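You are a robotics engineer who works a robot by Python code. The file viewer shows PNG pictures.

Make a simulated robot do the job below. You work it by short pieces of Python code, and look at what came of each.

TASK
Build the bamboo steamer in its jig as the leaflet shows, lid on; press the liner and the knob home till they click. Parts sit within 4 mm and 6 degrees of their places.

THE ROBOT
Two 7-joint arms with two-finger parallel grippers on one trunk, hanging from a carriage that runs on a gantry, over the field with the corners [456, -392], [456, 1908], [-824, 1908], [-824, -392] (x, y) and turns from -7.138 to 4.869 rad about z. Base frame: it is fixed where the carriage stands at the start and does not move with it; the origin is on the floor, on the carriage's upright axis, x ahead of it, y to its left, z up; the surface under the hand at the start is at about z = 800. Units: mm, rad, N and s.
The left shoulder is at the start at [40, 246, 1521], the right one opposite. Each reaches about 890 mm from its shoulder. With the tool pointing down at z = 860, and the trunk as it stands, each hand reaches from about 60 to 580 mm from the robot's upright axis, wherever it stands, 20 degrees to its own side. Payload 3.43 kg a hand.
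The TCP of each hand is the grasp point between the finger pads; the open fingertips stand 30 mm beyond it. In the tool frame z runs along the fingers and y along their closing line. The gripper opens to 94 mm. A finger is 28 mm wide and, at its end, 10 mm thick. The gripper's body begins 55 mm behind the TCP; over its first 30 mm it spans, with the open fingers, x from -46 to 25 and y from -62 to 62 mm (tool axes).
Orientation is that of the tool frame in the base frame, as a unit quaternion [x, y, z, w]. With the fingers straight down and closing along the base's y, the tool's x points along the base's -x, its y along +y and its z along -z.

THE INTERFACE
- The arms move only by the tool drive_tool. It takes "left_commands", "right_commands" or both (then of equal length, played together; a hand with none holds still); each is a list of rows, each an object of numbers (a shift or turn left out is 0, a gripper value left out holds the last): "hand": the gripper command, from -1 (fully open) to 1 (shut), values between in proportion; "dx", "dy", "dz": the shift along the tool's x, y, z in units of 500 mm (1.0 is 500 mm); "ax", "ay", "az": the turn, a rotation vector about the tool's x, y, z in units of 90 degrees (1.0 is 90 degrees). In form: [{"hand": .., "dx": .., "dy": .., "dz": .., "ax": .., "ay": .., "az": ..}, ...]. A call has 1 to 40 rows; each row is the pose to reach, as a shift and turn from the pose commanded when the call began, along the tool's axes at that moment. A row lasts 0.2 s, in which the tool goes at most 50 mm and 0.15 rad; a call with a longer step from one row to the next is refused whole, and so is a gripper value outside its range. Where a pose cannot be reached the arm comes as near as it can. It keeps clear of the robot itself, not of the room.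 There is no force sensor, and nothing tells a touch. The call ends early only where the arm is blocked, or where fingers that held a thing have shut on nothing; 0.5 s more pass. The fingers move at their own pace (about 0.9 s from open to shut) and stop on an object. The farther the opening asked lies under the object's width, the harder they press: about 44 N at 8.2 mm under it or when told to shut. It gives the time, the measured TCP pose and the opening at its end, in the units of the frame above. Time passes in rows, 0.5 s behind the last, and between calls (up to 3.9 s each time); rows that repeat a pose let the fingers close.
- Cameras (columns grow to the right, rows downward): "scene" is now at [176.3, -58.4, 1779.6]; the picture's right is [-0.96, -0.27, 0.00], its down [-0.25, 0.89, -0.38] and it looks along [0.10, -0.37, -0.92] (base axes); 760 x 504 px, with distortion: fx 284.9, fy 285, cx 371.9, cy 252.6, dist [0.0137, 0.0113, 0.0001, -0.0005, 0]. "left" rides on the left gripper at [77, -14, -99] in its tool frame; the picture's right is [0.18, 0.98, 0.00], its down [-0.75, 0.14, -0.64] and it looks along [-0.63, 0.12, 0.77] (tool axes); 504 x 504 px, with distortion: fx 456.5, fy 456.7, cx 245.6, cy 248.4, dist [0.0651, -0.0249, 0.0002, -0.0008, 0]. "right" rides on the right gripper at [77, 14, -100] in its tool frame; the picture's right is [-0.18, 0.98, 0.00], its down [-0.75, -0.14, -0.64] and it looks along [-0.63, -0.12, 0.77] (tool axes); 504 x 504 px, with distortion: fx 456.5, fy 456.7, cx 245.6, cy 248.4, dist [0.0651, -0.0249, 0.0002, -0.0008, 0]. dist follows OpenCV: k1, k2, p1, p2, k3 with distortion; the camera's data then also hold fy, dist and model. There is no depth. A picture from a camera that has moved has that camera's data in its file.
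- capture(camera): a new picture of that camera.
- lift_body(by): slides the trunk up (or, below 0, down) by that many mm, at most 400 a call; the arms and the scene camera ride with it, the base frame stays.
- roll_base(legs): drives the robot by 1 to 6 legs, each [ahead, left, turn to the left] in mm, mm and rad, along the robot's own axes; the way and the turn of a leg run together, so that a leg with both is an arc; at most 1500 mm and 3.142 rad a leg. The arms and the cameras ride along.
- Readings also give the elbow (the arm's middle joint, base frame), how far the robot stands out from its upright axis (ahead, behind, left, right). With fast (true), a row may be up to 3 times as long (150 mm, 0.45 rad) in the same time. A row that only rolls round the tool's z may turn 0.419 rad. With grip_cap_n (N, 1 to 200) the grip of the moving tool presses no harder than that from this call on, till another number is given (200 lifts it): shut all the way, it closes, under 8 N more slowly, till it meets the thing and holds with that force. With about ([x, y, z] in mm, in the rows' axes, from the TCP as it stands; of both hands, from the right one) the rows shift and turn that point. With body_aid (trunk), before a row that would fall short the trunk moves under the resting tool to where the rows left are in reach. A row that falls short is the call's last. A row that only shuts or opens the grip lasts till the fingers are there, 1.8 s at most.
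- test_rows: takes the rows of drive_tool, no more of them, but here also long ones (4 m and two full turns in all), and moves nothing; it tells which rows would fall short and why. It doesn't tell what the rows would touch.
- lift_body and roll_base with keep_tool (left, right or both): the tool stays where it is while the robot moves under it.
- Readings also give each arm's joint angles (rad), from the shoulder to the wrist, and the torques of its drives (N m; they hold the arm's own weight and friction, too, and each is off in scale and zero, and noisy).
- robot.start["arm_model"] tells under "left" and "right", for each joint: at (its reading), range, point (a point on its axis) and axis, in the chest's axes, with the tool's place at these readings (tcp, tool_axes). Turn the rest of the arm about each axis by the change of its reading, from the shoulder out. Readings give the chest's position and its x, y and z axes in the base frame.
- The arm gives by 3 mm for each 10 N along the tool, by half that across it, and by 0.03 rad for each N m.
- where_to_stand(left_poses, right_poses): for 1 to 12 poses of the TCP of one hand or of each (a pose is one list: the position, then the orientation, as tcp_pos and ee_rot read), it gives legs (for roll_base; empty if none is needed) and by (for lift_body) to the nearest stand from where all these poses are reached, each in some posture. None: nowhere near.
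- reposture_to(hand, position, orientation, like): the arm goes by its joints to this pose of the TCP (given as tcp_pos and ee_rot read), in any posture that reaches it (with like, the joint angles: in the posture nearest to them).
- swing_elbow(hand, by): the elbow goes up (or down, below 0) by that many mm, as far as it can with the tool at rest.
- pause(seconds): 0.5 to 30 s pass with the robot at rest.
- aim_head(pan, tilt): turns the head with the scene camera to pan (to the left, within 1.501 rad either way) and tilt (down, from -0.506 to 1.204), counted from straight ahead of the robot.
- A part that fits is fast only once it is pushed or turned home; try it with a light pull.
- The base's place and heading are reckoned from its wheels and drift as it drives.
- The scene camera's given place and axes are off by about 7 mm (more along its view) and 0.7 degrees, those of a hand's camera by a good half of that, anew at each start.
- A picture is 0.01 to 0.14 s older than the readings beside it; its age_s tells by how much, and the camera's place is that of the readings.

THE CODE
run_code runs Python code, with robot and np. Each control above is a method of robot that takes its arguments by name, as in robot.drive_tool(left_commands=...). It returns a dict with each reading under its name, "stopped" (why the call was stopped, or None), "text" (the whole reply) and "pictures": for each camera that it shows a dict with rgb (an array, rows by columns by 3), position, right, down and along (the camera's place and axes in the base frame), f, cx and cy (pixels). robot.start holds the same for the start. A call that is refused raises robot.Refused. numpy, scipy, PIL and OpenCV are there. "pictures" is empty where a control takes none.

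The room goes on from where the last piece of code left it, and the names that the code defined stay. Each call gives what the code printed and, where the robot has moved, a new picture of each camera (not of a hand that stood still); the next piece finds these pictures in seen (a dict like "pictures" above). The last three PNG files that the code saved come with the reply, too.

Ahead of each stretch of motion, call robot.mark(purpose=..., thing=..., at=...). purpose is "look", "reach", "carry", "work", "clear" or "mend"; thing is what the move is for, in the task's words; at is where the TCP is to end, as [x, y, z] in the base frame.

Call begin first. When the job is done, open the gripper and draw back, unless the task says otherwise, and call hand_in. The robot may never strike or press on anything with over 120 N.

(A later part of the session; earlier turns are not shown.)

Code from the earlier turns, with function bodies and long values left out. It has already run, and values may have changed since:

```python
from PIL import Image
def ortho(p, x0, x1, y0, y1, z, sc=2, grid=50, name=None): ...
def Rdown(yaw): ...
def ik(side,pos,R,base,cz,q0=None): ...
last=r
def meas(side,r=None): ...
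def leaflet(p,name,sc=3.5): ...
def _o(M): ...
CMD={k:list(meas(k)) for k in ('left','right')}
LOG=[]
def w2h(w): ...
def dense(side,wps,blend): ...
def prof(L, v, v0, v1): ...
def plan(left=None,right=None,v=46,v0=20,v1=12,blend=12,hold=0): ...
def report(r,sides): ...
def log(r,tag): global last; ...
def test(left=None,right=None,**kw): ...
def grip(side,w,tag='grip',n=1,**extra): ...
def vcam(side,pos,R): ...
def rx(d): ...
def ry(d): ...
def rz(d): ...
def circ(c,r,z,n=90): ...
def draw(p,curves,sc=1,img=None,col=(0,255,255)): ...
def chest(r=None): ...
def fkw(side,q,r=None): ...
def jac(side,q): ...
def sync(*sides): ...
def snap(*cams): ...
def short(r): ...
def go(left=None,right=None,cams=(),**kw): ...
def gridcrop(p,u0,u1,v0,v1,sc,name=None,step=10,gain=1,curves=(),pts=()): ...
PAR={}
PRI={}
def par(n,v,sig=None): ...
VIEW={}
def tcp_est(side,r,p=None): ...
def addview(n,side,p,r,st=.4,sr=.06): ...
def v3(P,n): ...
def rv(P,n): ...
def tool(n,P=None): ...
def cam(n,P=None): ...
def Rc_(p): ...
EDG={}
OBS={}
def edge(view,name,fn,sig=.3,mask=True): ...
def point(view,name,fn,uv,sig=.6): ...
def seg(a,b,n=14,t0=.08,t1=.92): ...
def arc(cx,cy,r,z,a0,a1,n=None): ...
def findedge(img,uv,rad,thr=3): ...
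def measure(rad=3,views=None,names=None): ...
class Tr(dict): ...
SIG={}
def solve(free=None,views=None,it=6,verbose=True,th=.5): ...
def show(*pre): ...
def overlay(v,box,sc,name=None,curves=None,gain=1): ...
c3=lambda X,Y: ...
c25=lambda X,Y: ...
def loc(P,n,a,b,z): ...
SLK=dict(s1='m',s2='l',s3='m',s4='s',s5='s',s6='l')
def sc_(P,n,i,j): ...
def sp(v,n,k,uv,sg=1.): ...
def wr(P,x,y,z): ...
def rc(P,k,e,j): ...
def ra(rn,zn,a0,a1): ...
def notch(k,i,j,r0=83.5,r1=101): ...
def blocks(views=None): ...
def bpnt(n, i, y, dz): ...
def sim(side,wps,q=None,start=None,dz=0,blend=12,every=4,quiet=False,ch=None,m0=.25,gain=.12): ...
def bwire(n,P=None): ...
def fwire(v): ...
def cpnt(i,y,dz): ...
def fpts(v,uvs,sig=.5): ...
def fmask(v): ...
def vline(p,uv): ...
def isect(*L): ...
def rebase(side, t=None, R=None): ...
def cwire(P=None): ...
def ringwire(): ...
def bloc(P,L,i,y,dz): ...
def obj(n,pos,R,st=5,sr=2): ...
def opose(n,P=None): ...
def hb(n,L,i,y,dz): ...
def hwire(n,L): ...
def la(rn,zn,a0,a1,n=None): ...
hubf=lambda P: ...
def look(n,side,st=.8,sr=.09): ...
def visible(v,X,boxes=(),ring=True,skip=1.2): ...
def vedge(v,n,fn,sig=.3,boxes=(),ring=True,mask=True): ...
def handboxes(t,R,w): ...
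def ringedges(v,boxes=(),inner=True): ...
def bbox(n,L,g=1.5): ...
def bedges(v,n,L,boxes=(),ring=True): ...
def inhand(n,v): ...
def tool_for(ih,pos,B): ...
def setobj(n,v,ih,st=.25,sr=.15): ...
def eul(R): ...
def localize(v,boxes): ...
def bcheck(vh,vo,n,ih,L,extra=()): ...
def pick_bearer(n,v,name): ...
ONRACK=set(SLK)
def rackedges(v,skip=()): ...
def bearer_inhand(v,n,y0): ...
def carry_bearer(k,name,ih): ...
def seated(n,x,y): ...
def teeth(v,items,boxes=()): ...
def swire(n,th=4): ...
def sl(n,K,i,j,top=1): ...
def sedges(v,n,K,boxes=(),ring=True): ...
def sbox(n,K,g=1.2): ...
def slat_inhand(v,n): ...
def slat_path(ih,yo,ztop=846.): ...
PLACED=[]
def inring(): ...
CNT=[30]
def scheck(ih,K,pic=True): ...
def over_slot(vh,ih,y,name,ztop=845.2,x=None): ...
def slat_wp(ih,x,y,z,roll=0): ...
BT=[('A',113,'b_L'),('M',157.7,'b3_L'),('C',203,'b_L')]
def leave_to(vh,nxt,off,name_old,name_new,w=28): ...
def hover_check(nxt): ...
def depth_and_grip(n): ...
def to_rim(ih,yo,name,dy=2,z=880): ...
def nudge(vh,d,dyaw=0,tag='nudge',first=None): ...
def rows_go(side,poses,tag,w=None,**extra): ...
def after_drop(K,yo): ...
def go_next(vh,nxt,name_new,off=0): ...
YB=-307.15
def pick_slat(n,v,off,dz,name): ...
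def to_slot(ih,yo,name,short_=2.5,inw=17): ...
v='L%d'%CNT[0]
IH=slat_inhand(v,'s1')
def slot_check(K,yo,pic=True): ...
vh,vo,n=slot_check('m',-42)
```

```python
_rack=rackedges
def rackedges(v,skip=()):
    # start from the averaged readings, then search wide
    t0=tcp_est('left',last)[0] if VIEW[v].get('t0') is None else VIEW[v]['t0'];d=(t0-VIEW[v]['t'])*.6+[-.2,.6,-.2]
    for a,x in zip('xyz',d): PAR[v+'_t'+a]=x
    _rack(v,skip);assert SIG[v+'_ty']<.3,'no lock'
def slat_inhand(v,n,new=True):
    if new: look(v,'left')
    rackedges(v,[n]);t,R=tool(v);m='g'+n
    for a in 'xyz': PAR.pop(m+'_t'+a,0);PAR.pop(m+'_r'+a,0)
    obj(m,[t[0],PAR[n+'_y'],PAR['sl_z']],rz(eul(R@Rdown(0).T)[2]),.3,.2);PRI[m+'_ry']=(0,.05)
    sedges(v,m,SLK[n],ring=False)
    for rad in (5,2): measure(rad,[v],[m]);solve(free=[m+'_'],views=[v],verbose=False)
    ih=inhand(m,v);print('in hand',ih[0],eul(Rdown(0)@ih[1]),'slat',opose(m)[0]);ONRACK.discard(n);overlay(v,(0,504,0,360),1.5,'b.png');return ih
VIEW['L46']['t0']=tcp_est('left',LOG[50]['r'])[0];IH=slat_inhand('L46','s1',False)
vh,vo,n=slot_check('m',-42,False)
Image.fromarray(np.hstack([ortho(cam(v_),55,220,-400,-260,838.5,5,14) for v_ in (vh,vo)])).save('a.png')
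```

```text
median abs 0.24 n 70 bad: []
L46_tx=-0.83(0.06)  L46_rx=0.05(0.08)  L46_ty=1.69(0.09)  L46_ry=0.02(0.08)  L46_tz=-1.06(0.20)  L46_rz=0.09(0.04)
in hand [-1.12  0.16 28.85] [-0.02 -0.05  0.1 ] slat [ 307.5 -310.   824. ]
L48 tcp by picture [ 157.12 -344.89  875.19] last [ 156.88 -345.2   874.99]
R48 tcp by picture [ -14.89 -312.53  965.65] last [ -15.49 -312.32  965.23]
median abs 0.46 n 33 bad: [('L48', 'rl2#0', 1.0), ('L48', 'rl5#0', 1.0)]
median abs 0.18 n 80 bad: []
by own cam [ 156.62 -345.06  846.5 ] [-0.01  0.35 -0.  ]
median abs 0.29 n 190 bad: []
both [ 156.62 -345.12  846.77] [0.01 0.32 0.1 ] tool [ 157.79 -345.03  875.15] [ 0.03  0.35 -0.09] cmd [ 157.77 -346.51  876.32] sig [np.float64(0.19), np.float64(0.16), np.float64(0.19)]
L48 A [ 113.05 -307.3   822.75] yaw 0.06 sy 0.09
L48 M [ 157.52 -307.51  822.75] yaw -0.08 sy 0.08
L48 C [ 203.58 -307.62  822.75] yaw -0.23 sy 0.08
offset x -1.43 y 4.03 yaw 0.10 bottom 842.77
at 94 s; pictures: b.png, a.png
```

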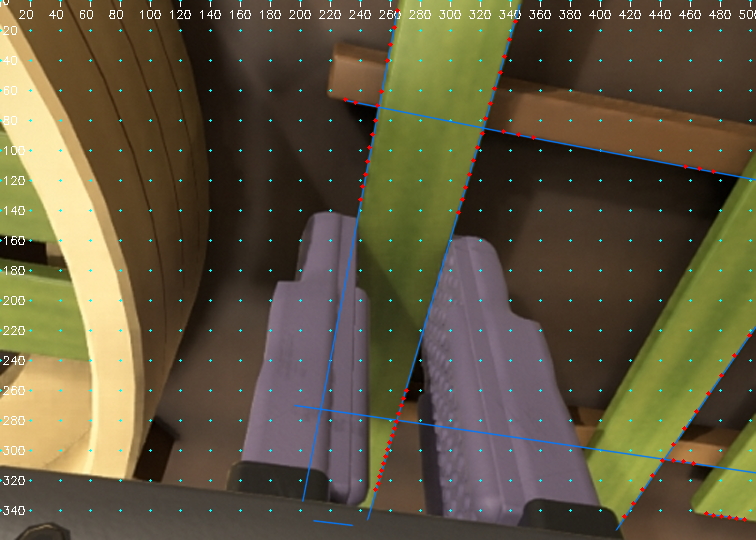

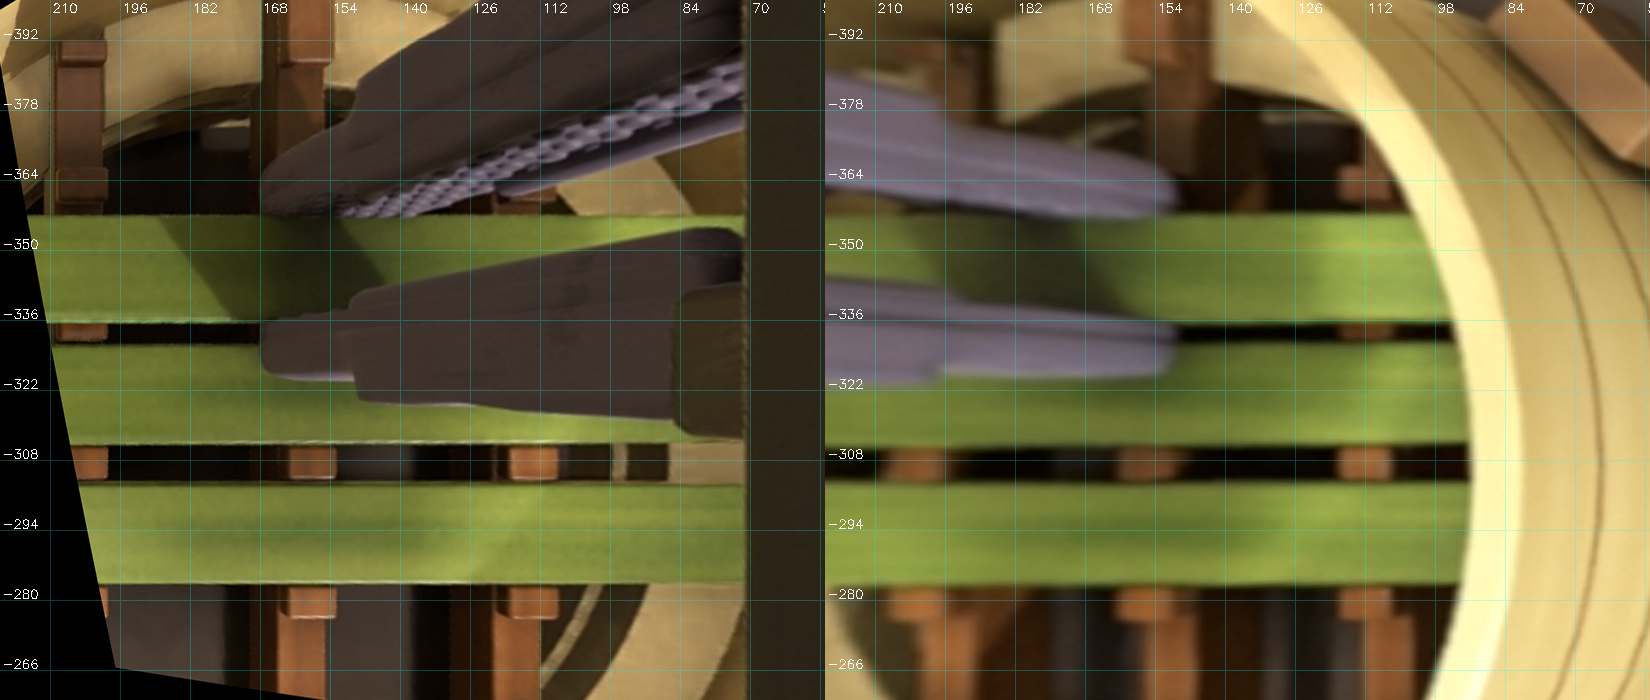

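```python
nudge(vh,[1.3,-4.2,-3.0],-.05,'s1 over slot')
```

```text
left tcp [ 159.3 -350.2  872. ] err [ 0.2 -1.  -0.1] rot err deg [-0.03  0.11  0.14] w 18.9 
   q [0.365, 0.358, -0.958, 1.274, -0.986, -0.951, 0.253] tau [11.55, 0.11, 4.0, 4.21, -0.52, -0.21, -0.07] elbow [390.5, -165.5, 1225.2]
t 95.1 chest [50.6, 16.6, 1520.6] stopped None
LOG 52 s1 over slot []
at 95 s; pictures: scene, left
```

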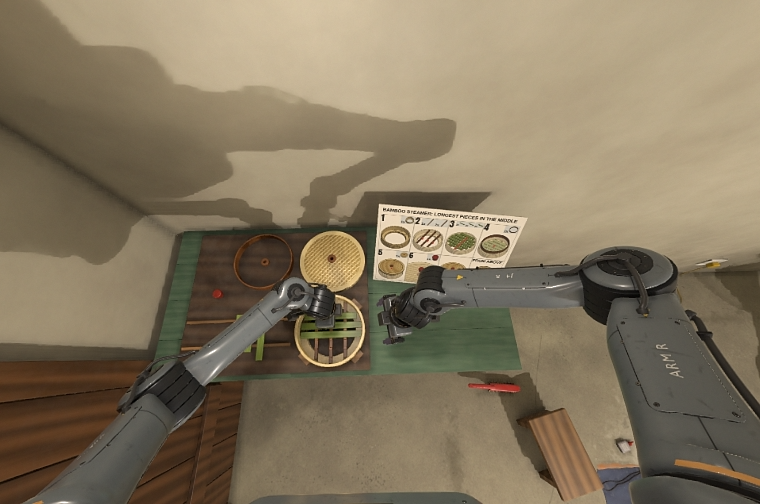

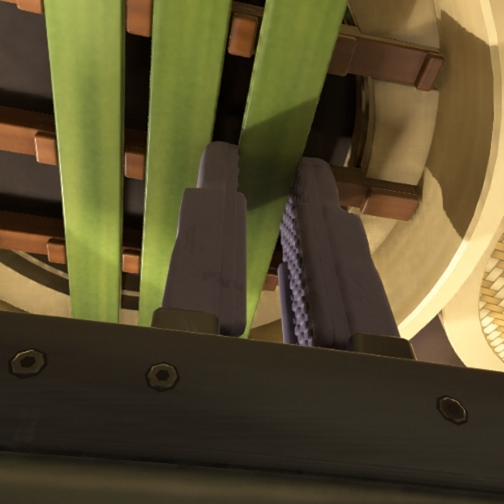

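```python
vh,vo,n=slot_check('m',-42,False)
```

```text
L49 tcp by picture [ 158.56 -348.96  873.09] last [ 158.63 -349.99  872.22]
R49 tcp by picture [ -15.09 -312.53  965.65] last [ -15.67 -312.27  965.24]
median abs 0.47 n 21 bad: [('L49', 'rl2#0', 1.3)]
median abs 0.18 n 78 bad: []
by own cam [ 158.61 -349.6   843.72] [-0.09  0.41  0.08]
median abs 0.27 n 176 bad: [('L49', 'rl2#0', 1.4)]
both [ 158.61 -349.64  843.93] [-0.08  0.37  0.13] tool [ 159.8  -349.55  872.38] [-0.03  0.4   0.  ] cmd [ 159.09 -349.23  872.15] sig [np.float64(0.21), np.float64(0.16), np.float64(0.2)]
L49 A [ 112.7  -307.29  822.75] yaw -0.11 sy 0.10
L49 M [ 157.45 -307.44  822.75] yaw 0.04 sy 0.07
L49 C [ 202.91 -307.02  822.75] yaw -0.06 sy 0.09
offset x 0.56 y -0.49 yaw 0.13 bottom 839.93
at 95 s; pictures: none, as the robot has not moved
```

```python
nudge(vh,[-.4,.4,-.3],-.05,'s1 centre')
```

```text
left tcp [ 158.9 -349.9  871.8] err [-0.5 -0.7 -0.3] rot err deg [ 0.03 -0.41 -0.41] w 18.9 
   q [0.368, 0.354, -0.962, 1.271, -0.988, -0.958, 0.251] tau [11.97, -0.48, 4.2, 4.4, -0.56, -0.27, -0.04] elbow [388.9, -166.6, 1221.3]
t 95.6 chest [50.6, 16.6, 1520.6] stopped None
LOG 53 s1 centre []
at 96 s; pictures: scene
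```

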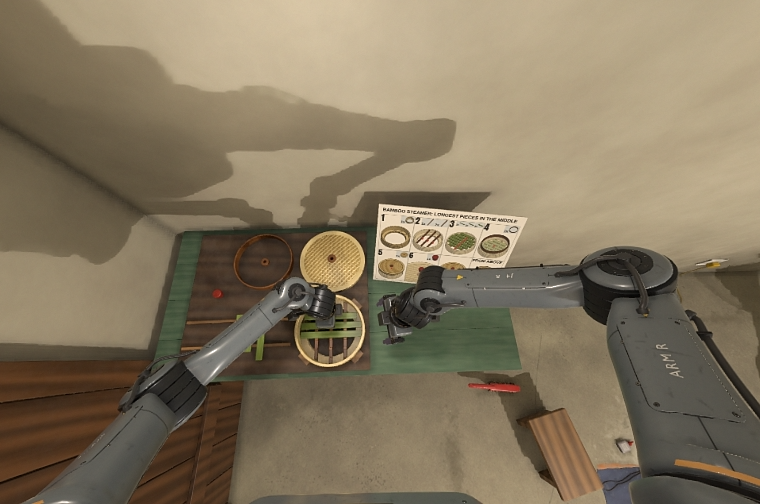

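```python
YB=-307.25
def release_if(K,yo,name,w=24):
    global vh,vo,n
    vh,vo,n=slot_check(K,yo,False);t,R=opose(n)
    if abs(t[1]-YB-yo)+abs(eul(R@rz(90))[2]-.07)*.8<.42 and abs(t[0]-PAR['rg_x'])<.95:
        robot.mark(purpose='clear',thing=name,at=(CMD['left'][0]+[0,0,50]).tolist());grip('left',w,tag='release')
    else: print('NOT released')
release_if('m',-42,'the first middle-length slat')
```

```text
L50 tcp by picture [ 159.74 -348.28  873.88] last [ 158.05 -349.85  872.13]
R50 tcp by picture [ -15.09 -312.42  965.64] last [ -15.67 -312.19  965.22]
median abs 0.2 n 26 bad: [('L50', 'rl2#0', 0.9)]
median abs 0.18 n 79 bad: [('R50', 'rl4#0', 0.8)]
by own cam [ 158.93 -348.93  844.08] [-0.09 -0.09 -0.4 ]
median abs 0.25 n 176 bad: [('L50', 'rl2#0', 1.2)]
both [ 158.93 -349.17  844.35] [-0.08 -0.15 -0.23] tool [ 159.78 -349.03  872.61] [-0.02 -0.09 -0.46] cmd [ 159.4  -349.15  872.08] sig [np.float64(0.19), np.float64(0.16), np.float64(0.19)]
L50 A [ 112.79 -306.86  822.75] yaw -0.18 sy 0.10
L50 M [ 157.68 -307.    822.75] yaw -0.00 sy 0.08
L50 C [ 202.9  -306.99  822.75] yaw 0.06 sy 0.07
offset x 0.88 y 0.08 yaw -0.23 bottom 840.35
left tcp [ 158.9 -350.   871.9] err [-0.5 -0.8 -0.2] rot err deg [ 0.03 -0.41 -0.41] w 23.7 
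   q [0.368, 0.354, -0.962, 1.271, -0.988, -0.958, 0.251] tau [11.07, -0.17, 4.0, 4.8, -0.45, -0.1, 0.0] elbow [388.9, -166.6, 1221.3]
t 96.5 chest [50.7, 16.6, 1520.6] stopped None
LOG 54 release []
at 97 s; pictures: scene, left
```

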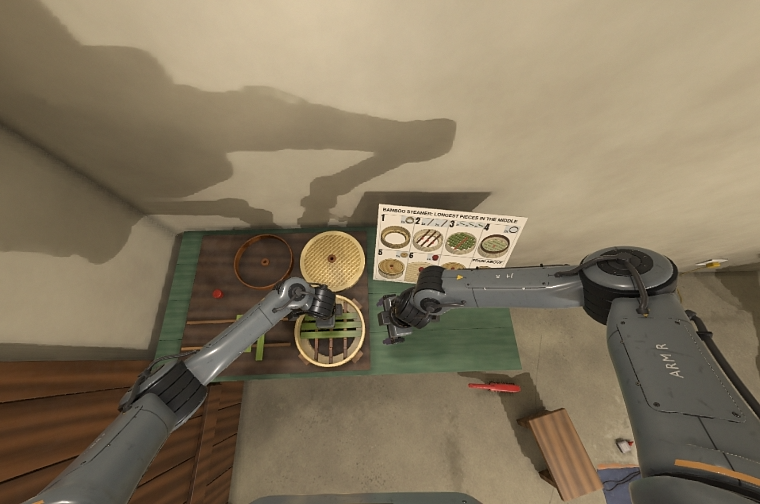

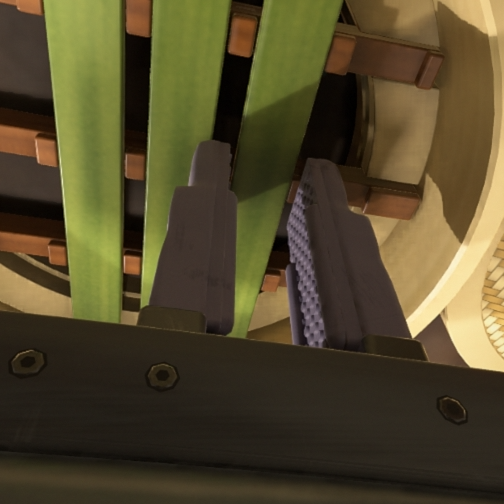

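```python
def flat(n): t,R=opose(n);return abs(t[2]-838.8)<.9 and abs(eul(R@rz(90))[0])<3.5
vh,vo,n=after_drop('m',-42);assert flat(n)
PLACED.append((n,'m'));go_next(vh,'s3','the second middle-length slat')
```

```text
L51 tcp by picture [ 159.81 -348.37  873.9 ] last [ 158.17 -349.93  872.2 ]
R51 tcp by picture [ -14.77 -312.51  965.67] last [ -15.46 -312.27  965.23]
median abs 0.18 n 30 bad: [('L51', 'rl2#0', 1.4)]
median abs 0.2 n 75 bad: []
median abs 0.27 n 195 bad: [('L51', 'rl2#0', 1.4)]
slat [ 158.04 -349.22  840.3 ] [ 0.77 -0.07 -0.1 ] tool [ 159.79 -349.08  872.51]
Traceback (most recent call last):
  File "code104", line 3, in <module>
    vh,vo,n=after_drop('m',-42);assert flat(n)
                                       ~~~~^^^
AssertionError
at 97 s; pictures: a.png
```

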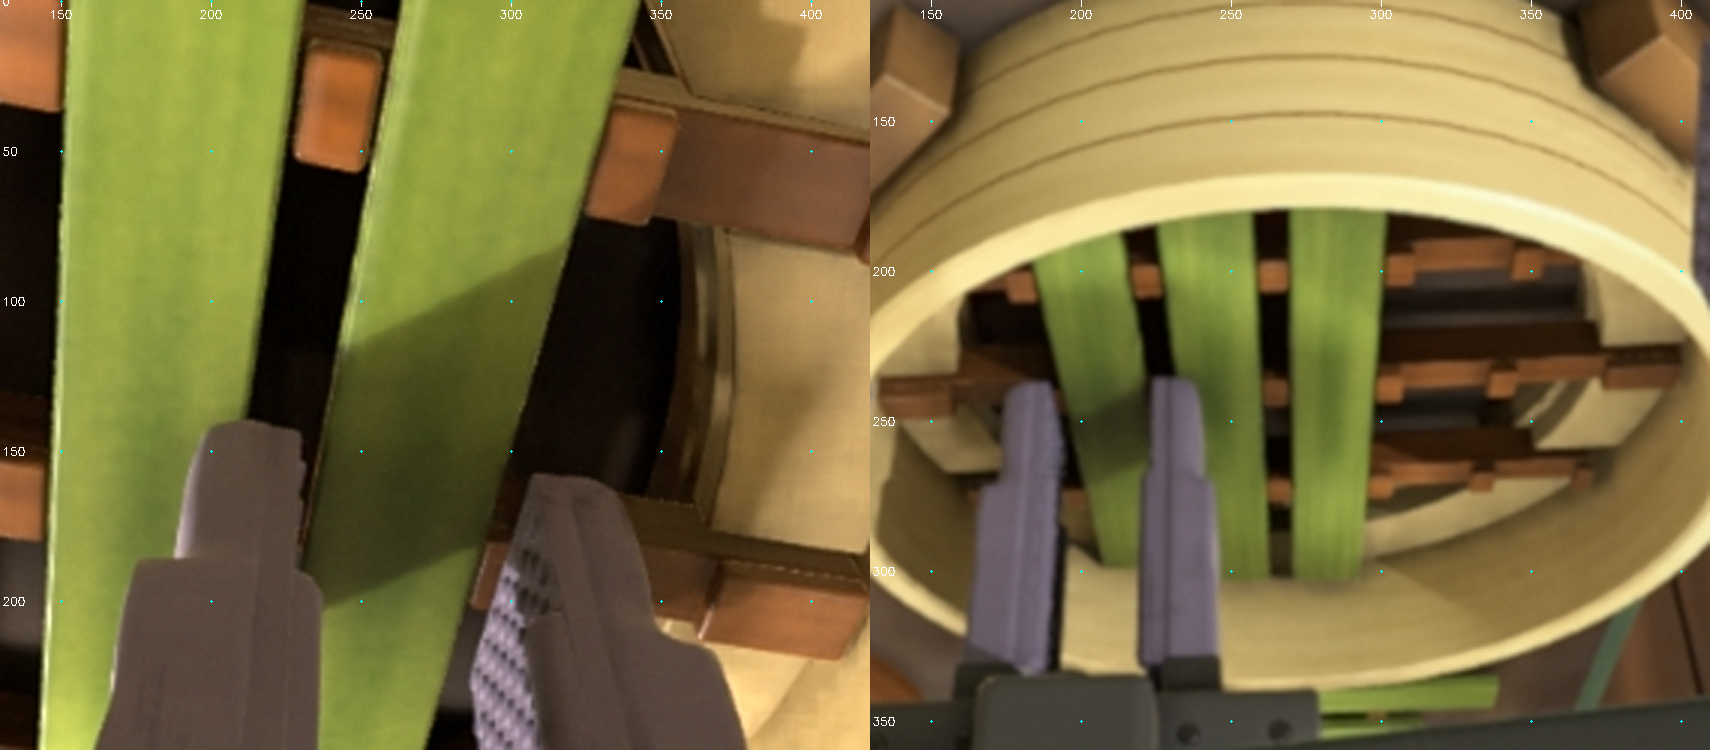

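```python
def fitsl(views,K,yo,z,roll,fix=True,boxes={}):
    m='zz'
    for a in 'xyz': PAR.pop(m+'_t'+a,0);PAR.pop(m+'_r'+a,0)
    for k in [k for k in EDG if k[1].startswith('zz')]: EDG.pop(k);OBS.pop(k,None)
    obj(m,[PAR['rg_x'],YB+yo,z],rx(roll)@rz(-90),1.5,.5);PRI[m+'_rx']=(0,.01);PRI[m+'_ry']=(0,.01);PRI[m+'_tz']=(z,.01 if fix else 5)
    for v_ in views: sedges(v_,m,K,boxes.get(v_,()))
    for rad in (4,2): measure(rad,views,[m]);solve(free=[m+'_'],views=views,verbose=False)
    out={}
    for v_,nn,f,_,_ in blocks(views):
        if nn.startswith('zz'): out[v_[0]+nn[2:]]=round(float(np.median(f(PAR,cam(v_)))),2)
    print(yo,z,roll,opose(m)[0],'yaw %.2f'%PAR['zz_rz'],out)
bx={vo:handboxes(*tool(vh),24)}
for z,roll in ((838.8,0),(840.8,11),(840.8,-11)): fitsl([vh,vo],'m',-42,z,roll,True,bx)
for yo in (-14,14): fitsl([vh,vo],'l',yo,838.8,0,False,bx)
Image.fromarray(np.hstack([gridcrop(cam(vh),220,370,0,100,7,gain=1.7),gridcrop(cam(vo),170,240,180,280,7,gain=1.5)])).save('a.png')
Image.fromarray(np.hstack([gridcrop(cam(vh),225,305,250,345,9,gain=2),gridcrop(cam(vo),190,290,240,335,9,gain=1.5)])).save('b.png')
```

```text
-42 838.8 0 [ 158.05 -349.39  838.8 ] yaw 0.01 {'Ls-1#0': 0.3, 'Ls1#0': -0.08, 'Rs-1#0': 0.01, 'Rs1#0': -0.59}
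-42 840.8 11 [ 158.05 -349.58  840.8 ] yaw -0.10 {'Ls-1#0': 0.15, 'Ls1#0': -0.03, 'Rs-1#0': 0.24, 'Rs1#0': -0.59}
-42 840.8 -11 [ 158.05 -348.81  840.8 ] yaw -0.11 {'Ls-1#0': 0.07, 'Ls1#0': 0.07, 'Rs-1#0': 0.22, 'Rs1#0': -0.43}
-14 838.8 0 [ 154.17 -321.11  840.39] yaw 0.15 {'Ls-1#0': 0.33, 'Ls1#0': -0.21, 'Rs-1#0': 0.38, 'Rs1#0': -0.59, 'Re1#0': -0.39}
14 838.8 0 [ 160.96 -293.62  841.2 ] yaw -0.01 {'Ls-1#0': -0.17, 'Ls1#0': 0.2, 'Rs-1#0': 0.21, 'Rs1#0': 0.22, 'Re1#0': 0.54}
at 97 s; pictures: a.png, b.png
```

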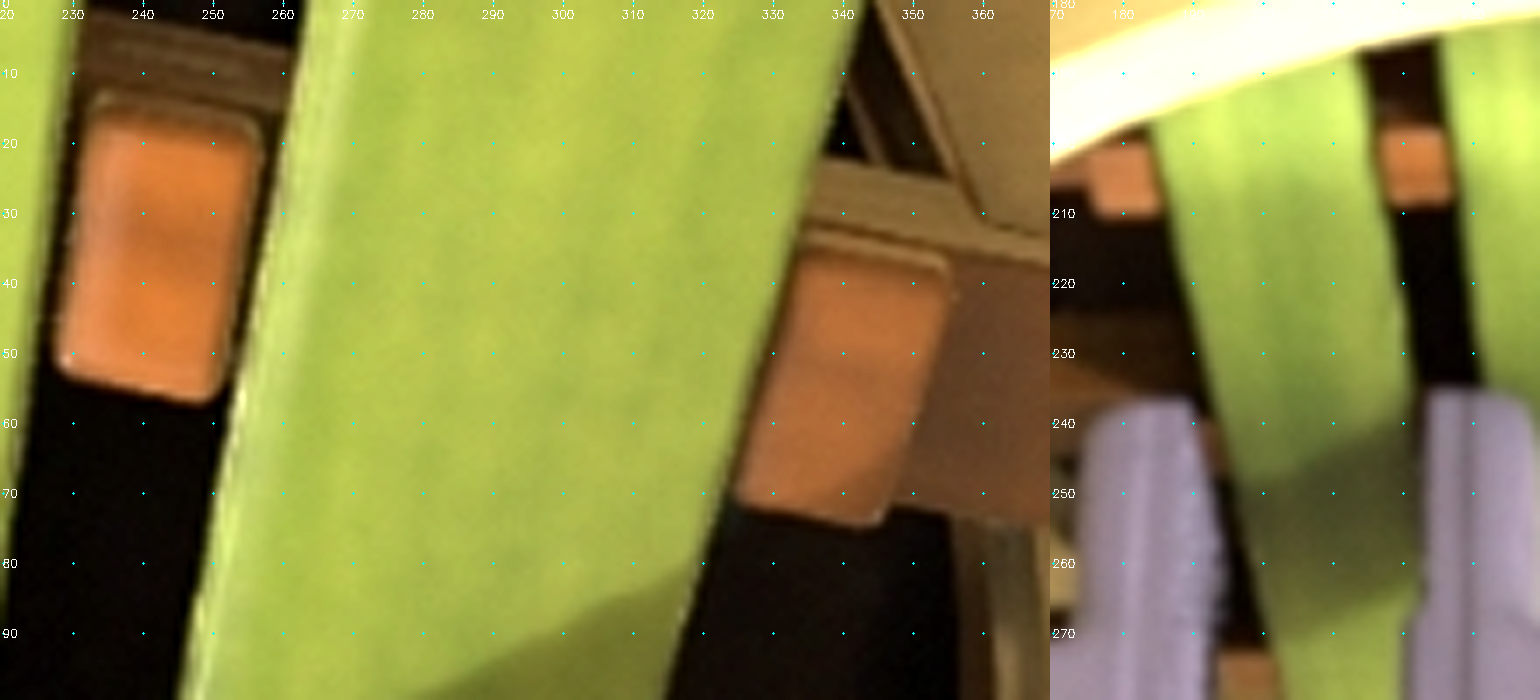

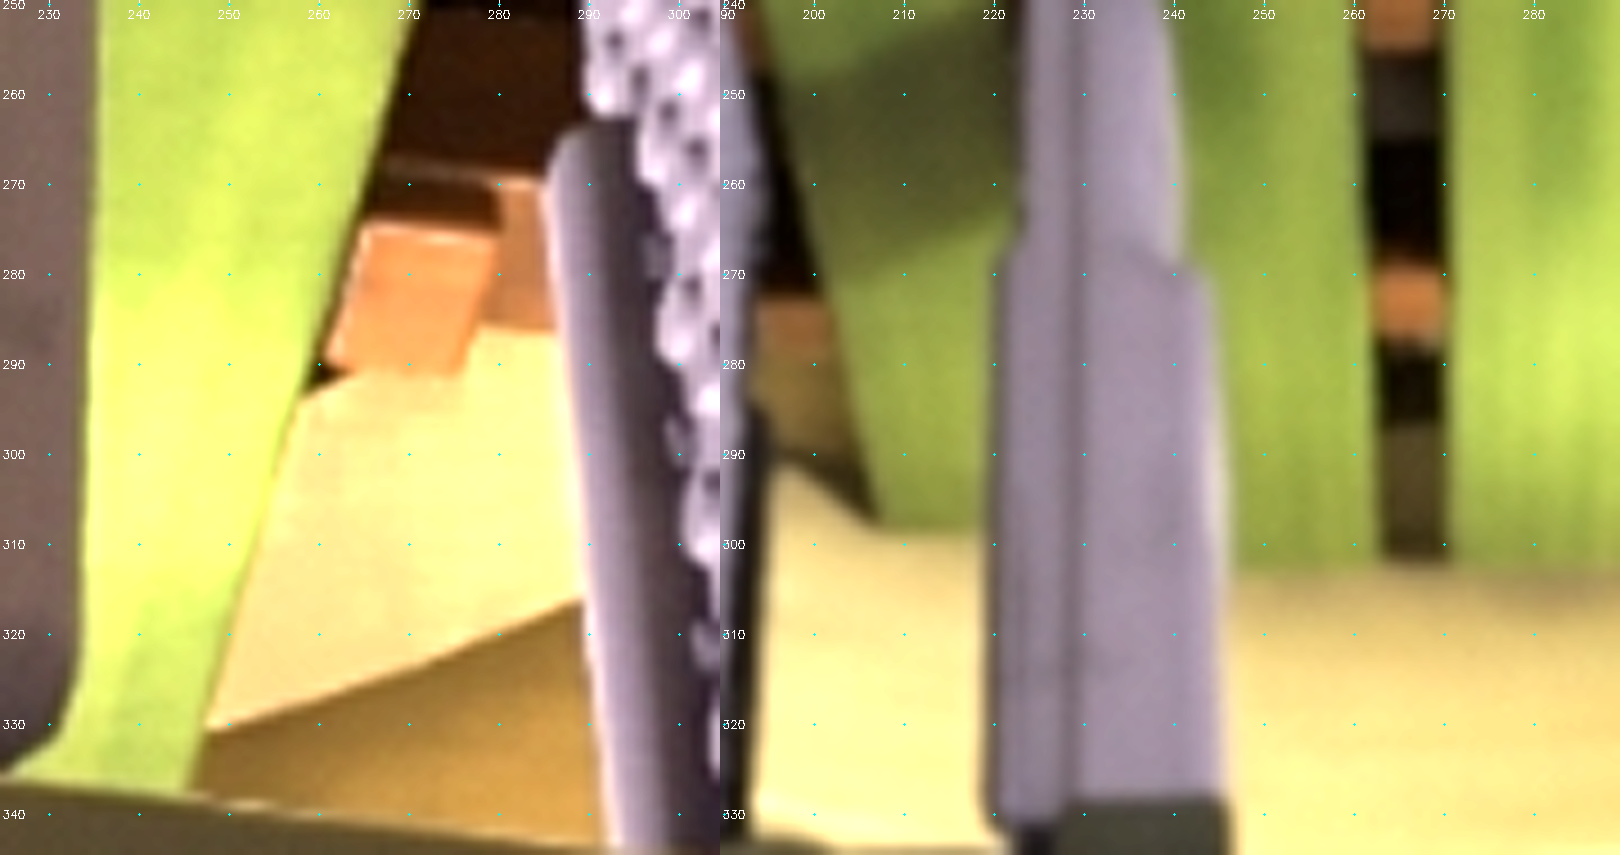

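```python
import inspect
PLACED.append((n,'m'))
go_next(vh,'s3','the second middle-length slat')
```

```text
worst margin 0.19 j5 err 0.0 smin 0.078 [-0.07  0.6  -0.35  1.41 -0.92 -0.88  1.27] elbow [ 479.  -44. 1234.]
left tcp [ 379.6 -308.6  859.3] err [-2.5  1.5 -1.7] rot err deg [-0.08  0.41  0.  ] w 26.6 
   q [-0.087, 0.576, -0.305, 1.407, -0.918, -0.894, 1.227] tau [5.44, 8.77, 3.44, 4.0, -0.39, -0.01, -0.07] elbow [472.3, -39.5, 1232.9]
t 100.4 chest [50.7, 16.6, 1520.6] stopped None
LOG 55 hover s3 []
at 100 s; pictures: scene, left
```

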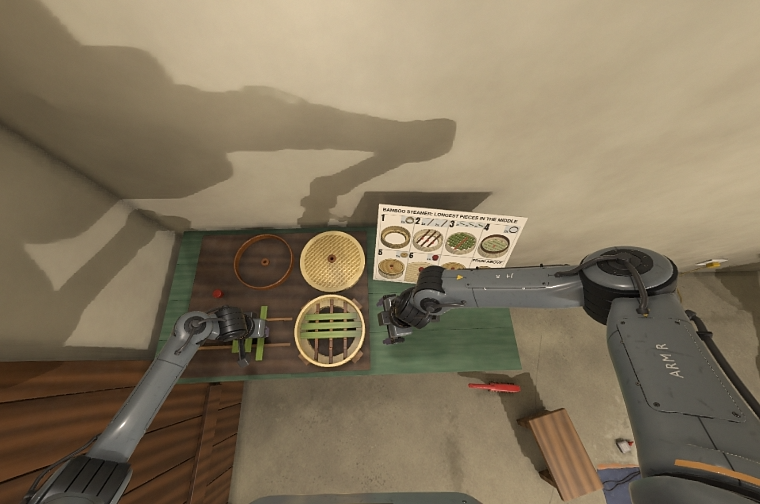

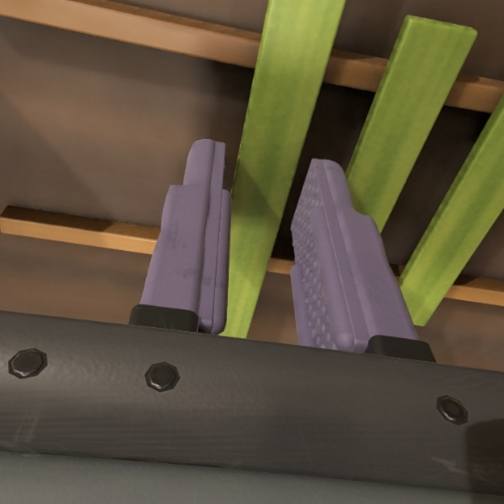

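```python
vh,vo=hover_check('s3')
```

```text
L52 tcp by picture [ 381.99 -307.53  860.  ] last [ 379.75 -308.78  859.5 ]
median abs 0.13 n 70 bad: []
L52_tx=-0.91(0.09)  L52_rx=-0.06(0.08)  L52_ty=-0.30(0.08)  L52_ry=-0.03(0.06)  L52_tz=-0.47(0.16)  L52_rz=-0.02(0.04)
tool [ 381.08 -307.83  859.52] [-0.07  0.45 -0.08] slat 382.0848280284201 -310.1159178906986
R52 tcp by picture [ -14.78 -312.51  965.66] last [ -15.46 -312.32  965.23]
median abs 0.23 n 105 bad: []
R52 A [ 112.17 -307.49  822.75] yaw 0.07 sy 0.15
R52 M [ 156.9  -307.15  822.75] yaw 0.06 sy 0.14
R52 C [ 202.25 -307.35  822.75] yaw 0.14 sy 0.16
at 100 s; pictures: a.png
```

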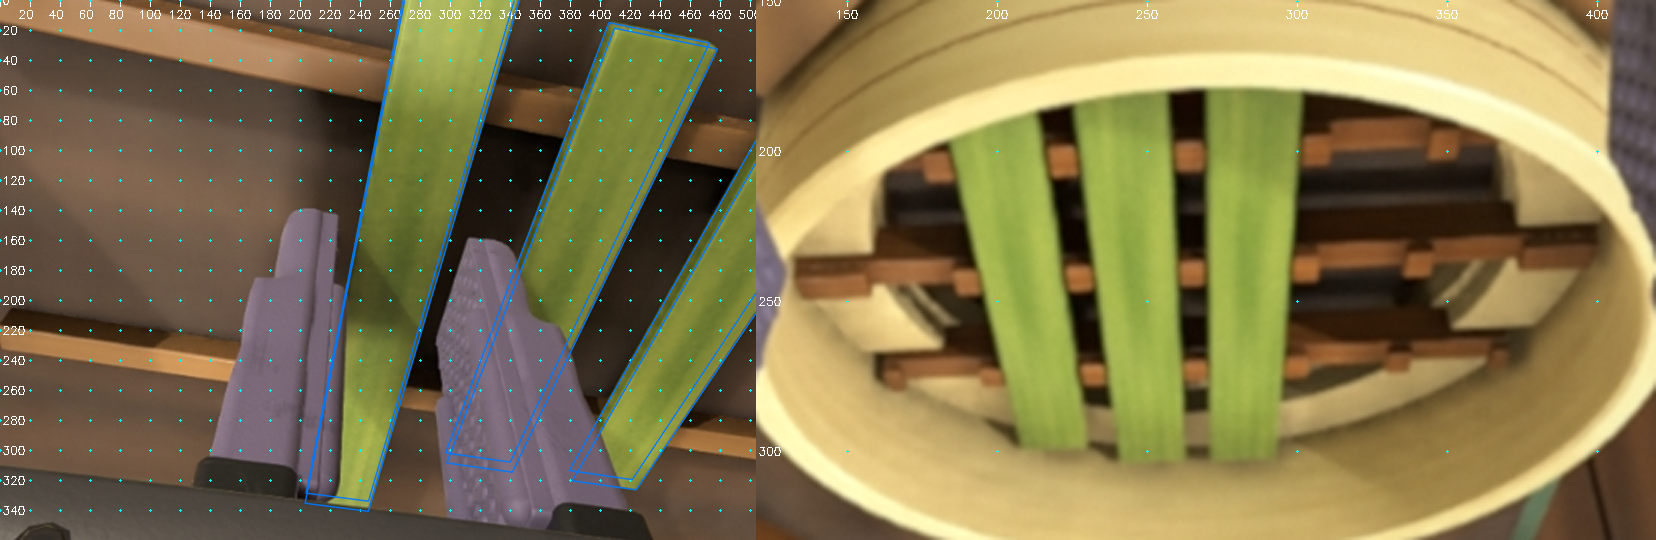

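```python
pick_slat('s3',vh,0,2.3,'the second middle-length slat')
```

```text
left tcp [ 382.5 -309.8  852.4] err [0.4 0.3 0.9] rot err deg [ 0.08 -0.08  0.49] w 26.6 
   q [-0.075, 0.569, -0.321, 1.377, -0.885, -0.892, 1.21] tau [6.26, 8.08, 3.94, 4.66, -0.39, -0.02, -0.03] elbow [470.9, -40.4, 1230.3]
t 101.0 chest [50.7, 16.6, 1520.6] stopped None
LOG 56 at s3 []
left tcp [ 382.4 -309.8  852.4] err [0.3 0.3 0.9] rot err deg [ 0.08 -0.08  0.49] w 18.8 
   q [-0.075, 0.569, -0.321, 1.377, -0.885, -0.892, 1.208] tau [5.73, 8.03, 3.61, 4.19, -0.47, -0.03, -0.02] elbow [470.9, -40.4, 1230.3]
t 101.8 chest [50.7, 16.6, 1520.6] stopped None
LOG 57 grip s3 []
at 102 s; pictures: scene, left
```

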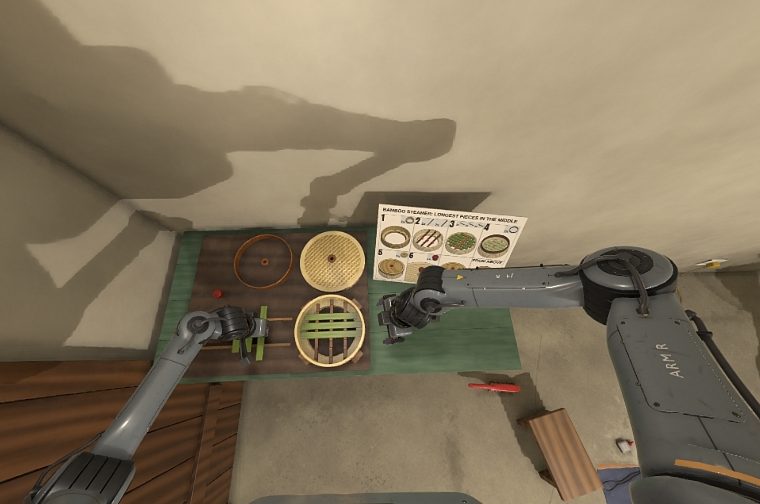

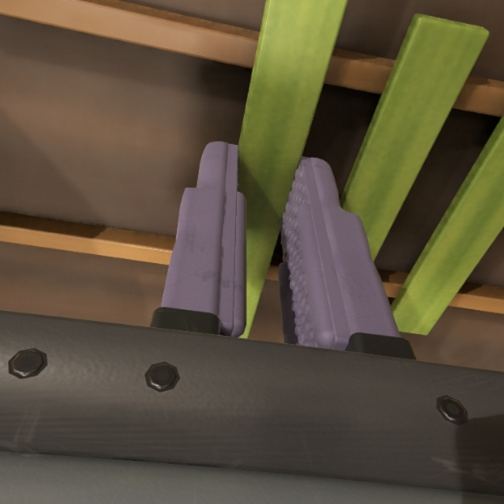

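```python
CNT[0]+=1;v='L%d'%CNT[0];IH=slat_inhand(v,'s3');print(tool(v)[0],eul(tool(v)[1]@Rdown(0).T))
assert 26.8<IH[0][2]<29.3
rebase('left',*tool(v));to_slot(IH,42,'the second middle-length slat')
```

```text
L53 tcp by picture [ 381.17 -310.45  853.01] last [ 381.64 -310.33  852.44]
median abs 0.08 n 48 bad: []
L53_tx=0.18(0.13)  L53_rx=0.01(0.08)  L53_ty=0.54(0.08)  L53_ry=0.01(0.06)  L53_tz=-0.35(0.19)  L53_rz=-0.03(0.04)
in hand [-0.22  0.09 28.72] [-0.02  0.12  0.1 ] slat [ 381.49 -310.11  823.94]
[ 381.34 -309.91  852.66] [ 0.02 -0.12  0.44]
  worst margin 0.20 j5 err 0.0 smin 0.070 [ 0.23  0.46 -1.02  1.52 -0.95 -1.03  0.36] elbow [ 420. -120. 1217.]
[[ 192. -286.  925.]
 [ 174. -284.  925.]
 [ 160. -282.  913.]
 [ 159. -282.  891.]
 [ 159. -277.  882.]
 [ 159. -271.  878.]
 [ 159. -268.  876.]]
left tcp [ 160.  -266.9  877. ] err [1.4 0.7 0.8] rot err deg [ 0.01 -0.32 -0.13] w 18.8 
   q [0.208, 0.45, -0.99, 1.517, -0.949, -1.052, 0.33] tau [7.49, 1.09, 3.32, 5.37, -0.36, -0.06, -0.08] elbow [419.4, -112.9, 1212.9]
t 105.9 chest [50.7, 16.7, 1520.6] stopped None
LOG 58 the second middle-length slat near slot []
at 106 s; pictures: scene, left, b.png
```

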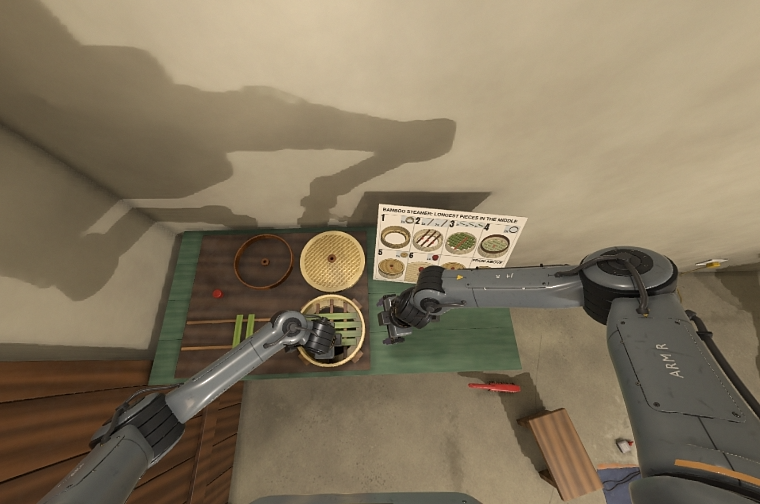

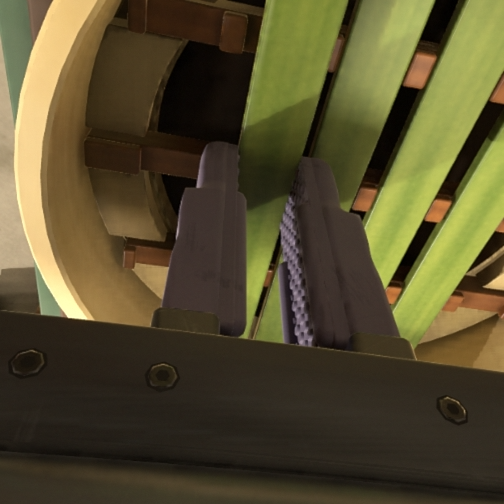

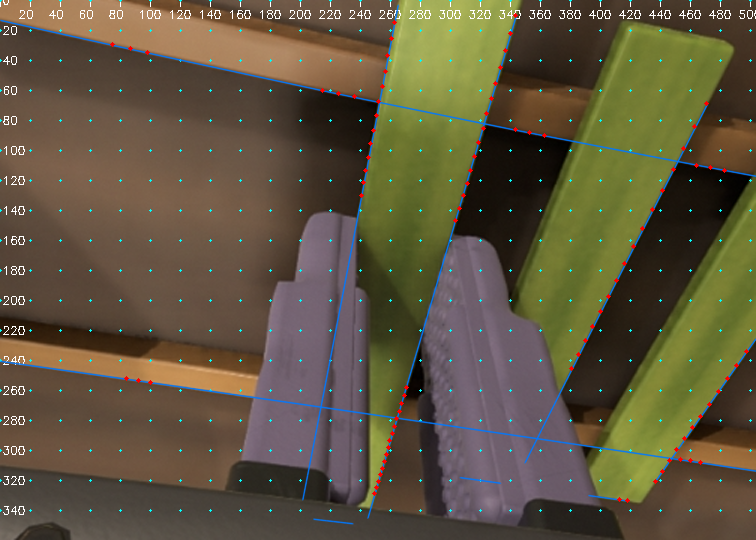

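```python
vh,vo,n=slot_check('m',42);print(tool(vh)[0])
```

```text
L54 tcp by picture [ 160.81 -267.44  874.8 ] last [ 159.31 -267.66  876.76]
R54 tcp by picture [ -14.77 -312.39  965.67] last [ -15.37 -311.98  965.24]
median abs 0.28 n 48 bad: [('L54', 'rl1#0', 1.1)]
median abs 0.15 n 73 bad: []
by own cam [ 160.4  -267.91  847.37] [-0.08 -0.26  0.05]
median abs 0.21 n 201 bad: []
both [ 160.4  -267.88  847.51] [-0.07 -0.29  0.11] tool [ 160.43 -267.68  876.  ] [-0.21 -0.28 -0.05] cmd [ 158.56 -267.6   876.22] sig [np.float64(0.17), np.float64(0.11), np.float64(0.2)]
L54 A [ 113.72 -306.9   822.75] yaw 0.05 sy 0.11
L54 M [ 158.08 -307.97  822.75] yaw 0.35 sy 0.13
L54 C [ 203.54 -307.04  822.75] yaw 0.04 sy 0.08
offset x 2.36 y -2.63 yaw 0.11 bottom 843.51
[ 160.43 -267.68  876.  ]
at 106 s; pictures: a.png
```

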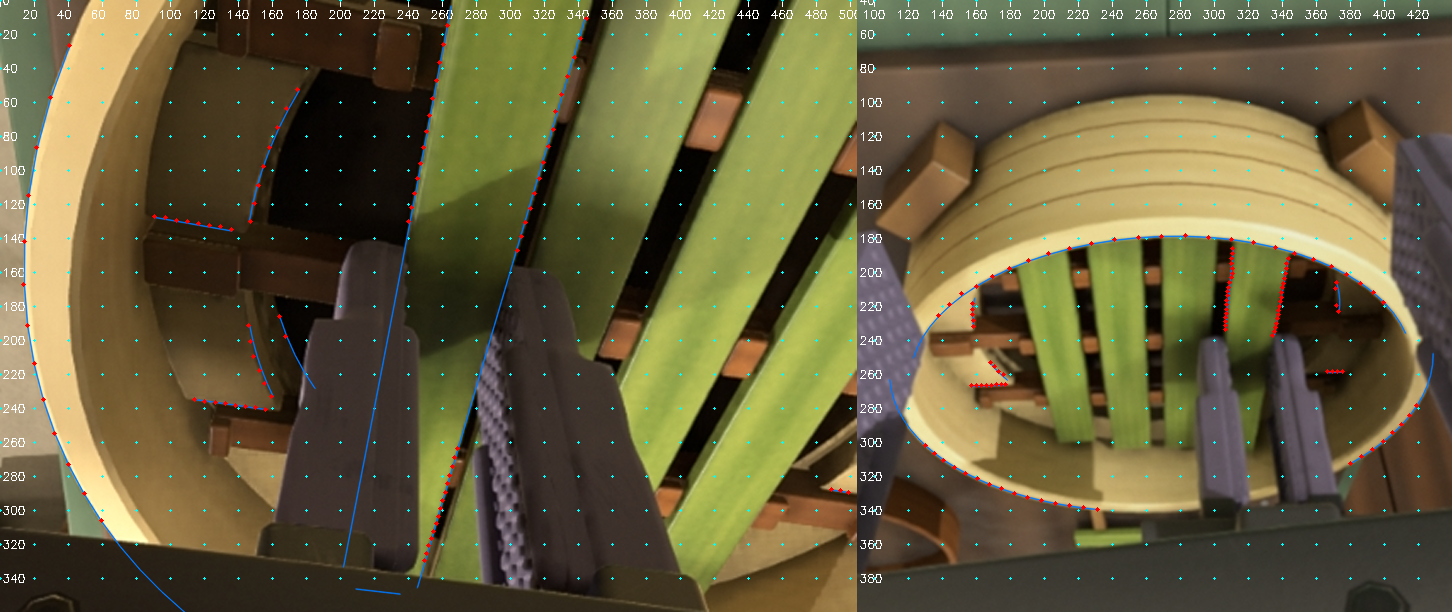

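```python
nudge(vh,[-2.3,2.7,-3.8],-.05,'s3 over slot')
```

```text
left tcp [ 156.2 -265.8  871.8] err [-1.9 -0.8 -0.4] rot err deg [ 0.1  -0.06 -0.01] w 18.8 
   q [0.209, 0.443, -1.004, 1.504, -0.927, -1.051, 0.319] tau [7.7, 0.58, 3.2, 4.94, -0.42, -0.12, -0.07] elbow [415.0, -116.7, 1215.2]
t 106.5 chest [50.7, 16.6, 1520.6] stopped None
LOG 59 s3 over slot []
at 107 s; pictures: scene, left
```

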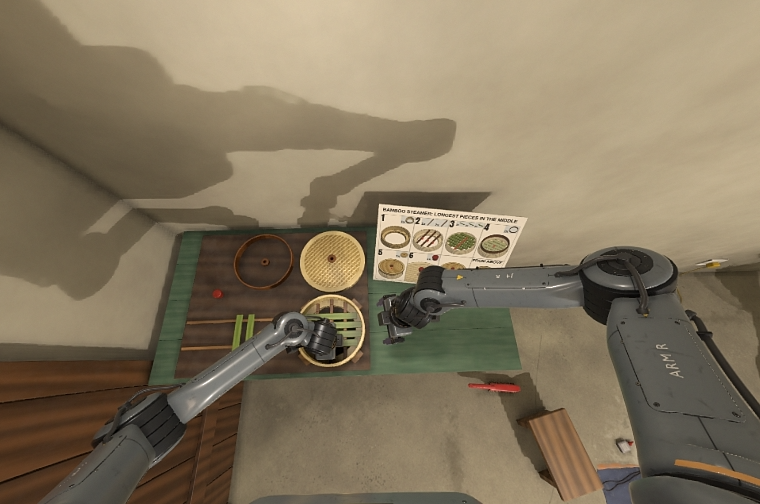

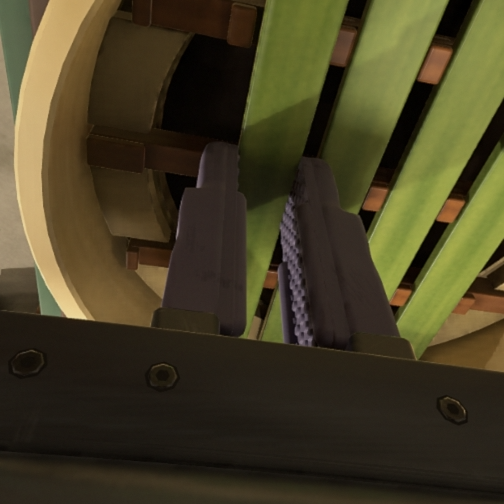

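```python
release_if('m',42,'the second middle-length slat')
```

```text
L55 tcp by picture [ 156.88 -265.81  872.42] last [ 155.84 -265.98  872.05]
R55 tcp by picture [ -14.99 -312.52  965.65] last [ -15.54 -312.27  965.23]
median abs 0.36 n 40 bad: [('L55', 'rl1#0', 1.1)]
median abs 0.14 n 71 bad: [('R55', 'rl1#0', 0.9)]
by own cam [ 157.1  -266.03  843.29] [-0.03 -0.24  0.07]
median abs 0.18 n 185 bad: []
both [ 157.1  -265.99  843.41] [-0.01 -0.29  0.13] tool [ 157.1  -265.81  871.87] [-0.15 -0.26 -0.04] cmd [ 158.13 -264.98  872.2 ] sig [np.float64(0.18), np.float64(0.11), np.float64(0.22)]
L55 A [ 113.63 -306.85  822.75] yaw 0.11 sy 0.12
L55 M [ 157.44 -307.96  822.75] yaw -0.07 sy 0.12
L55 C [ 202.62 -306.76  822.75] yaw -0.00 sy 0.08
offset x -0.95 y -0.74 yaw 0.13 bottom 839.41
NOT released
at 107 s; pictures: none, as the robot has not moved
```

```python
nudge(vh,[.8,.85,.1],0,'s3 centre')
```

```text
left tcp [ 157.1 -265.8  870.9] err [-0.8 -0.8 -1.1] rot err deg [ 0.04 -0.09 -0.08] w 18.8 
   q [0.208, 0.447, -1.004, 1.508, -0.925, -1.049, 0.319] tau [7.29, 0.83, 3.16, 4.9, -0.49, -0.08, -0.09] elbow [419.1, -115.9, 1212.8]
t 107.1 chest [50.8, 16.6, 1520.6] stopped None
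LOG 60 s3 centre []
at 107 s; pictures: scene
```

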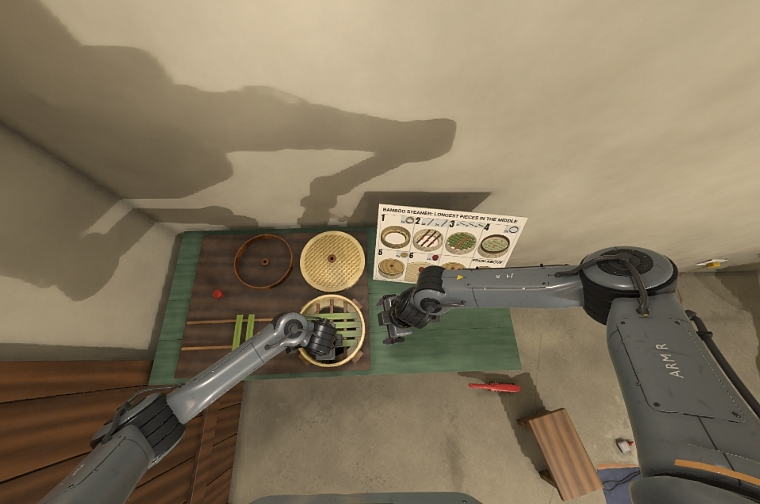

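```python
release_if('m',42,'the second middle-length slat')
```

```text
L56 tcp by picture [ 157.49 -265.62  872.04] last [ 156.88 -265.93  871.76]
R56 tcp by picture [ -14.66 -312.4   965.68] last [ -15.28 -312.19  965.21]
median abs 0.33 n 38 bad: [('L56', 'rl1#0', 0.9)]
median abs 0.17 n 68 bad: [('R56', 'rl1#0', 0.9)]
by own cam [ 158.39 -265.13  843.42] [-0.06 -0.31  0.04]
median abs 0.21 n 180 bad: []
both [ 158.39 -265.08  843.54] [-0.04 -0.36  0.09] tool [ 158.33 -264.88  871.96] [-0.18 -0.32 -0.07] cmd [ 157.9  -264.96  871.97] sig [np.float64(0.18), np.float64(0.11), np.float64(0.23)]
L56 A [ 113.52 -306.95  822.75] yaw 0.22 sy 0.12
L56 M [ 157.74 -308.02  822.75] yaw 0.05 sy 0.12
L56 C [ 203.44 -306.75  822.75] yaw 0.39 sy 0.07
offset x 0.34 y 0.17 yaw 0.09 bottom 839.54
left tcp [ 157.  -265.8  870.9] err [-0.9 -0.8 -1.1] rot err deg [ 0.04  0.03 -0.08] w 23.7 
   q [0.208, 0.447, -1.004, 1.508, -0.925, -1.049, 0.319] tau [7.55, 0.12, 3.18, 5.04, -0.43, -0.1, -0.05] elbow [418.0, -115.2, 1211.6]
t 107.8 chest [50.7, 16.6, 1520.6] stopped None
LOG 61 release []
at 108 s; pictures: scene, left
```

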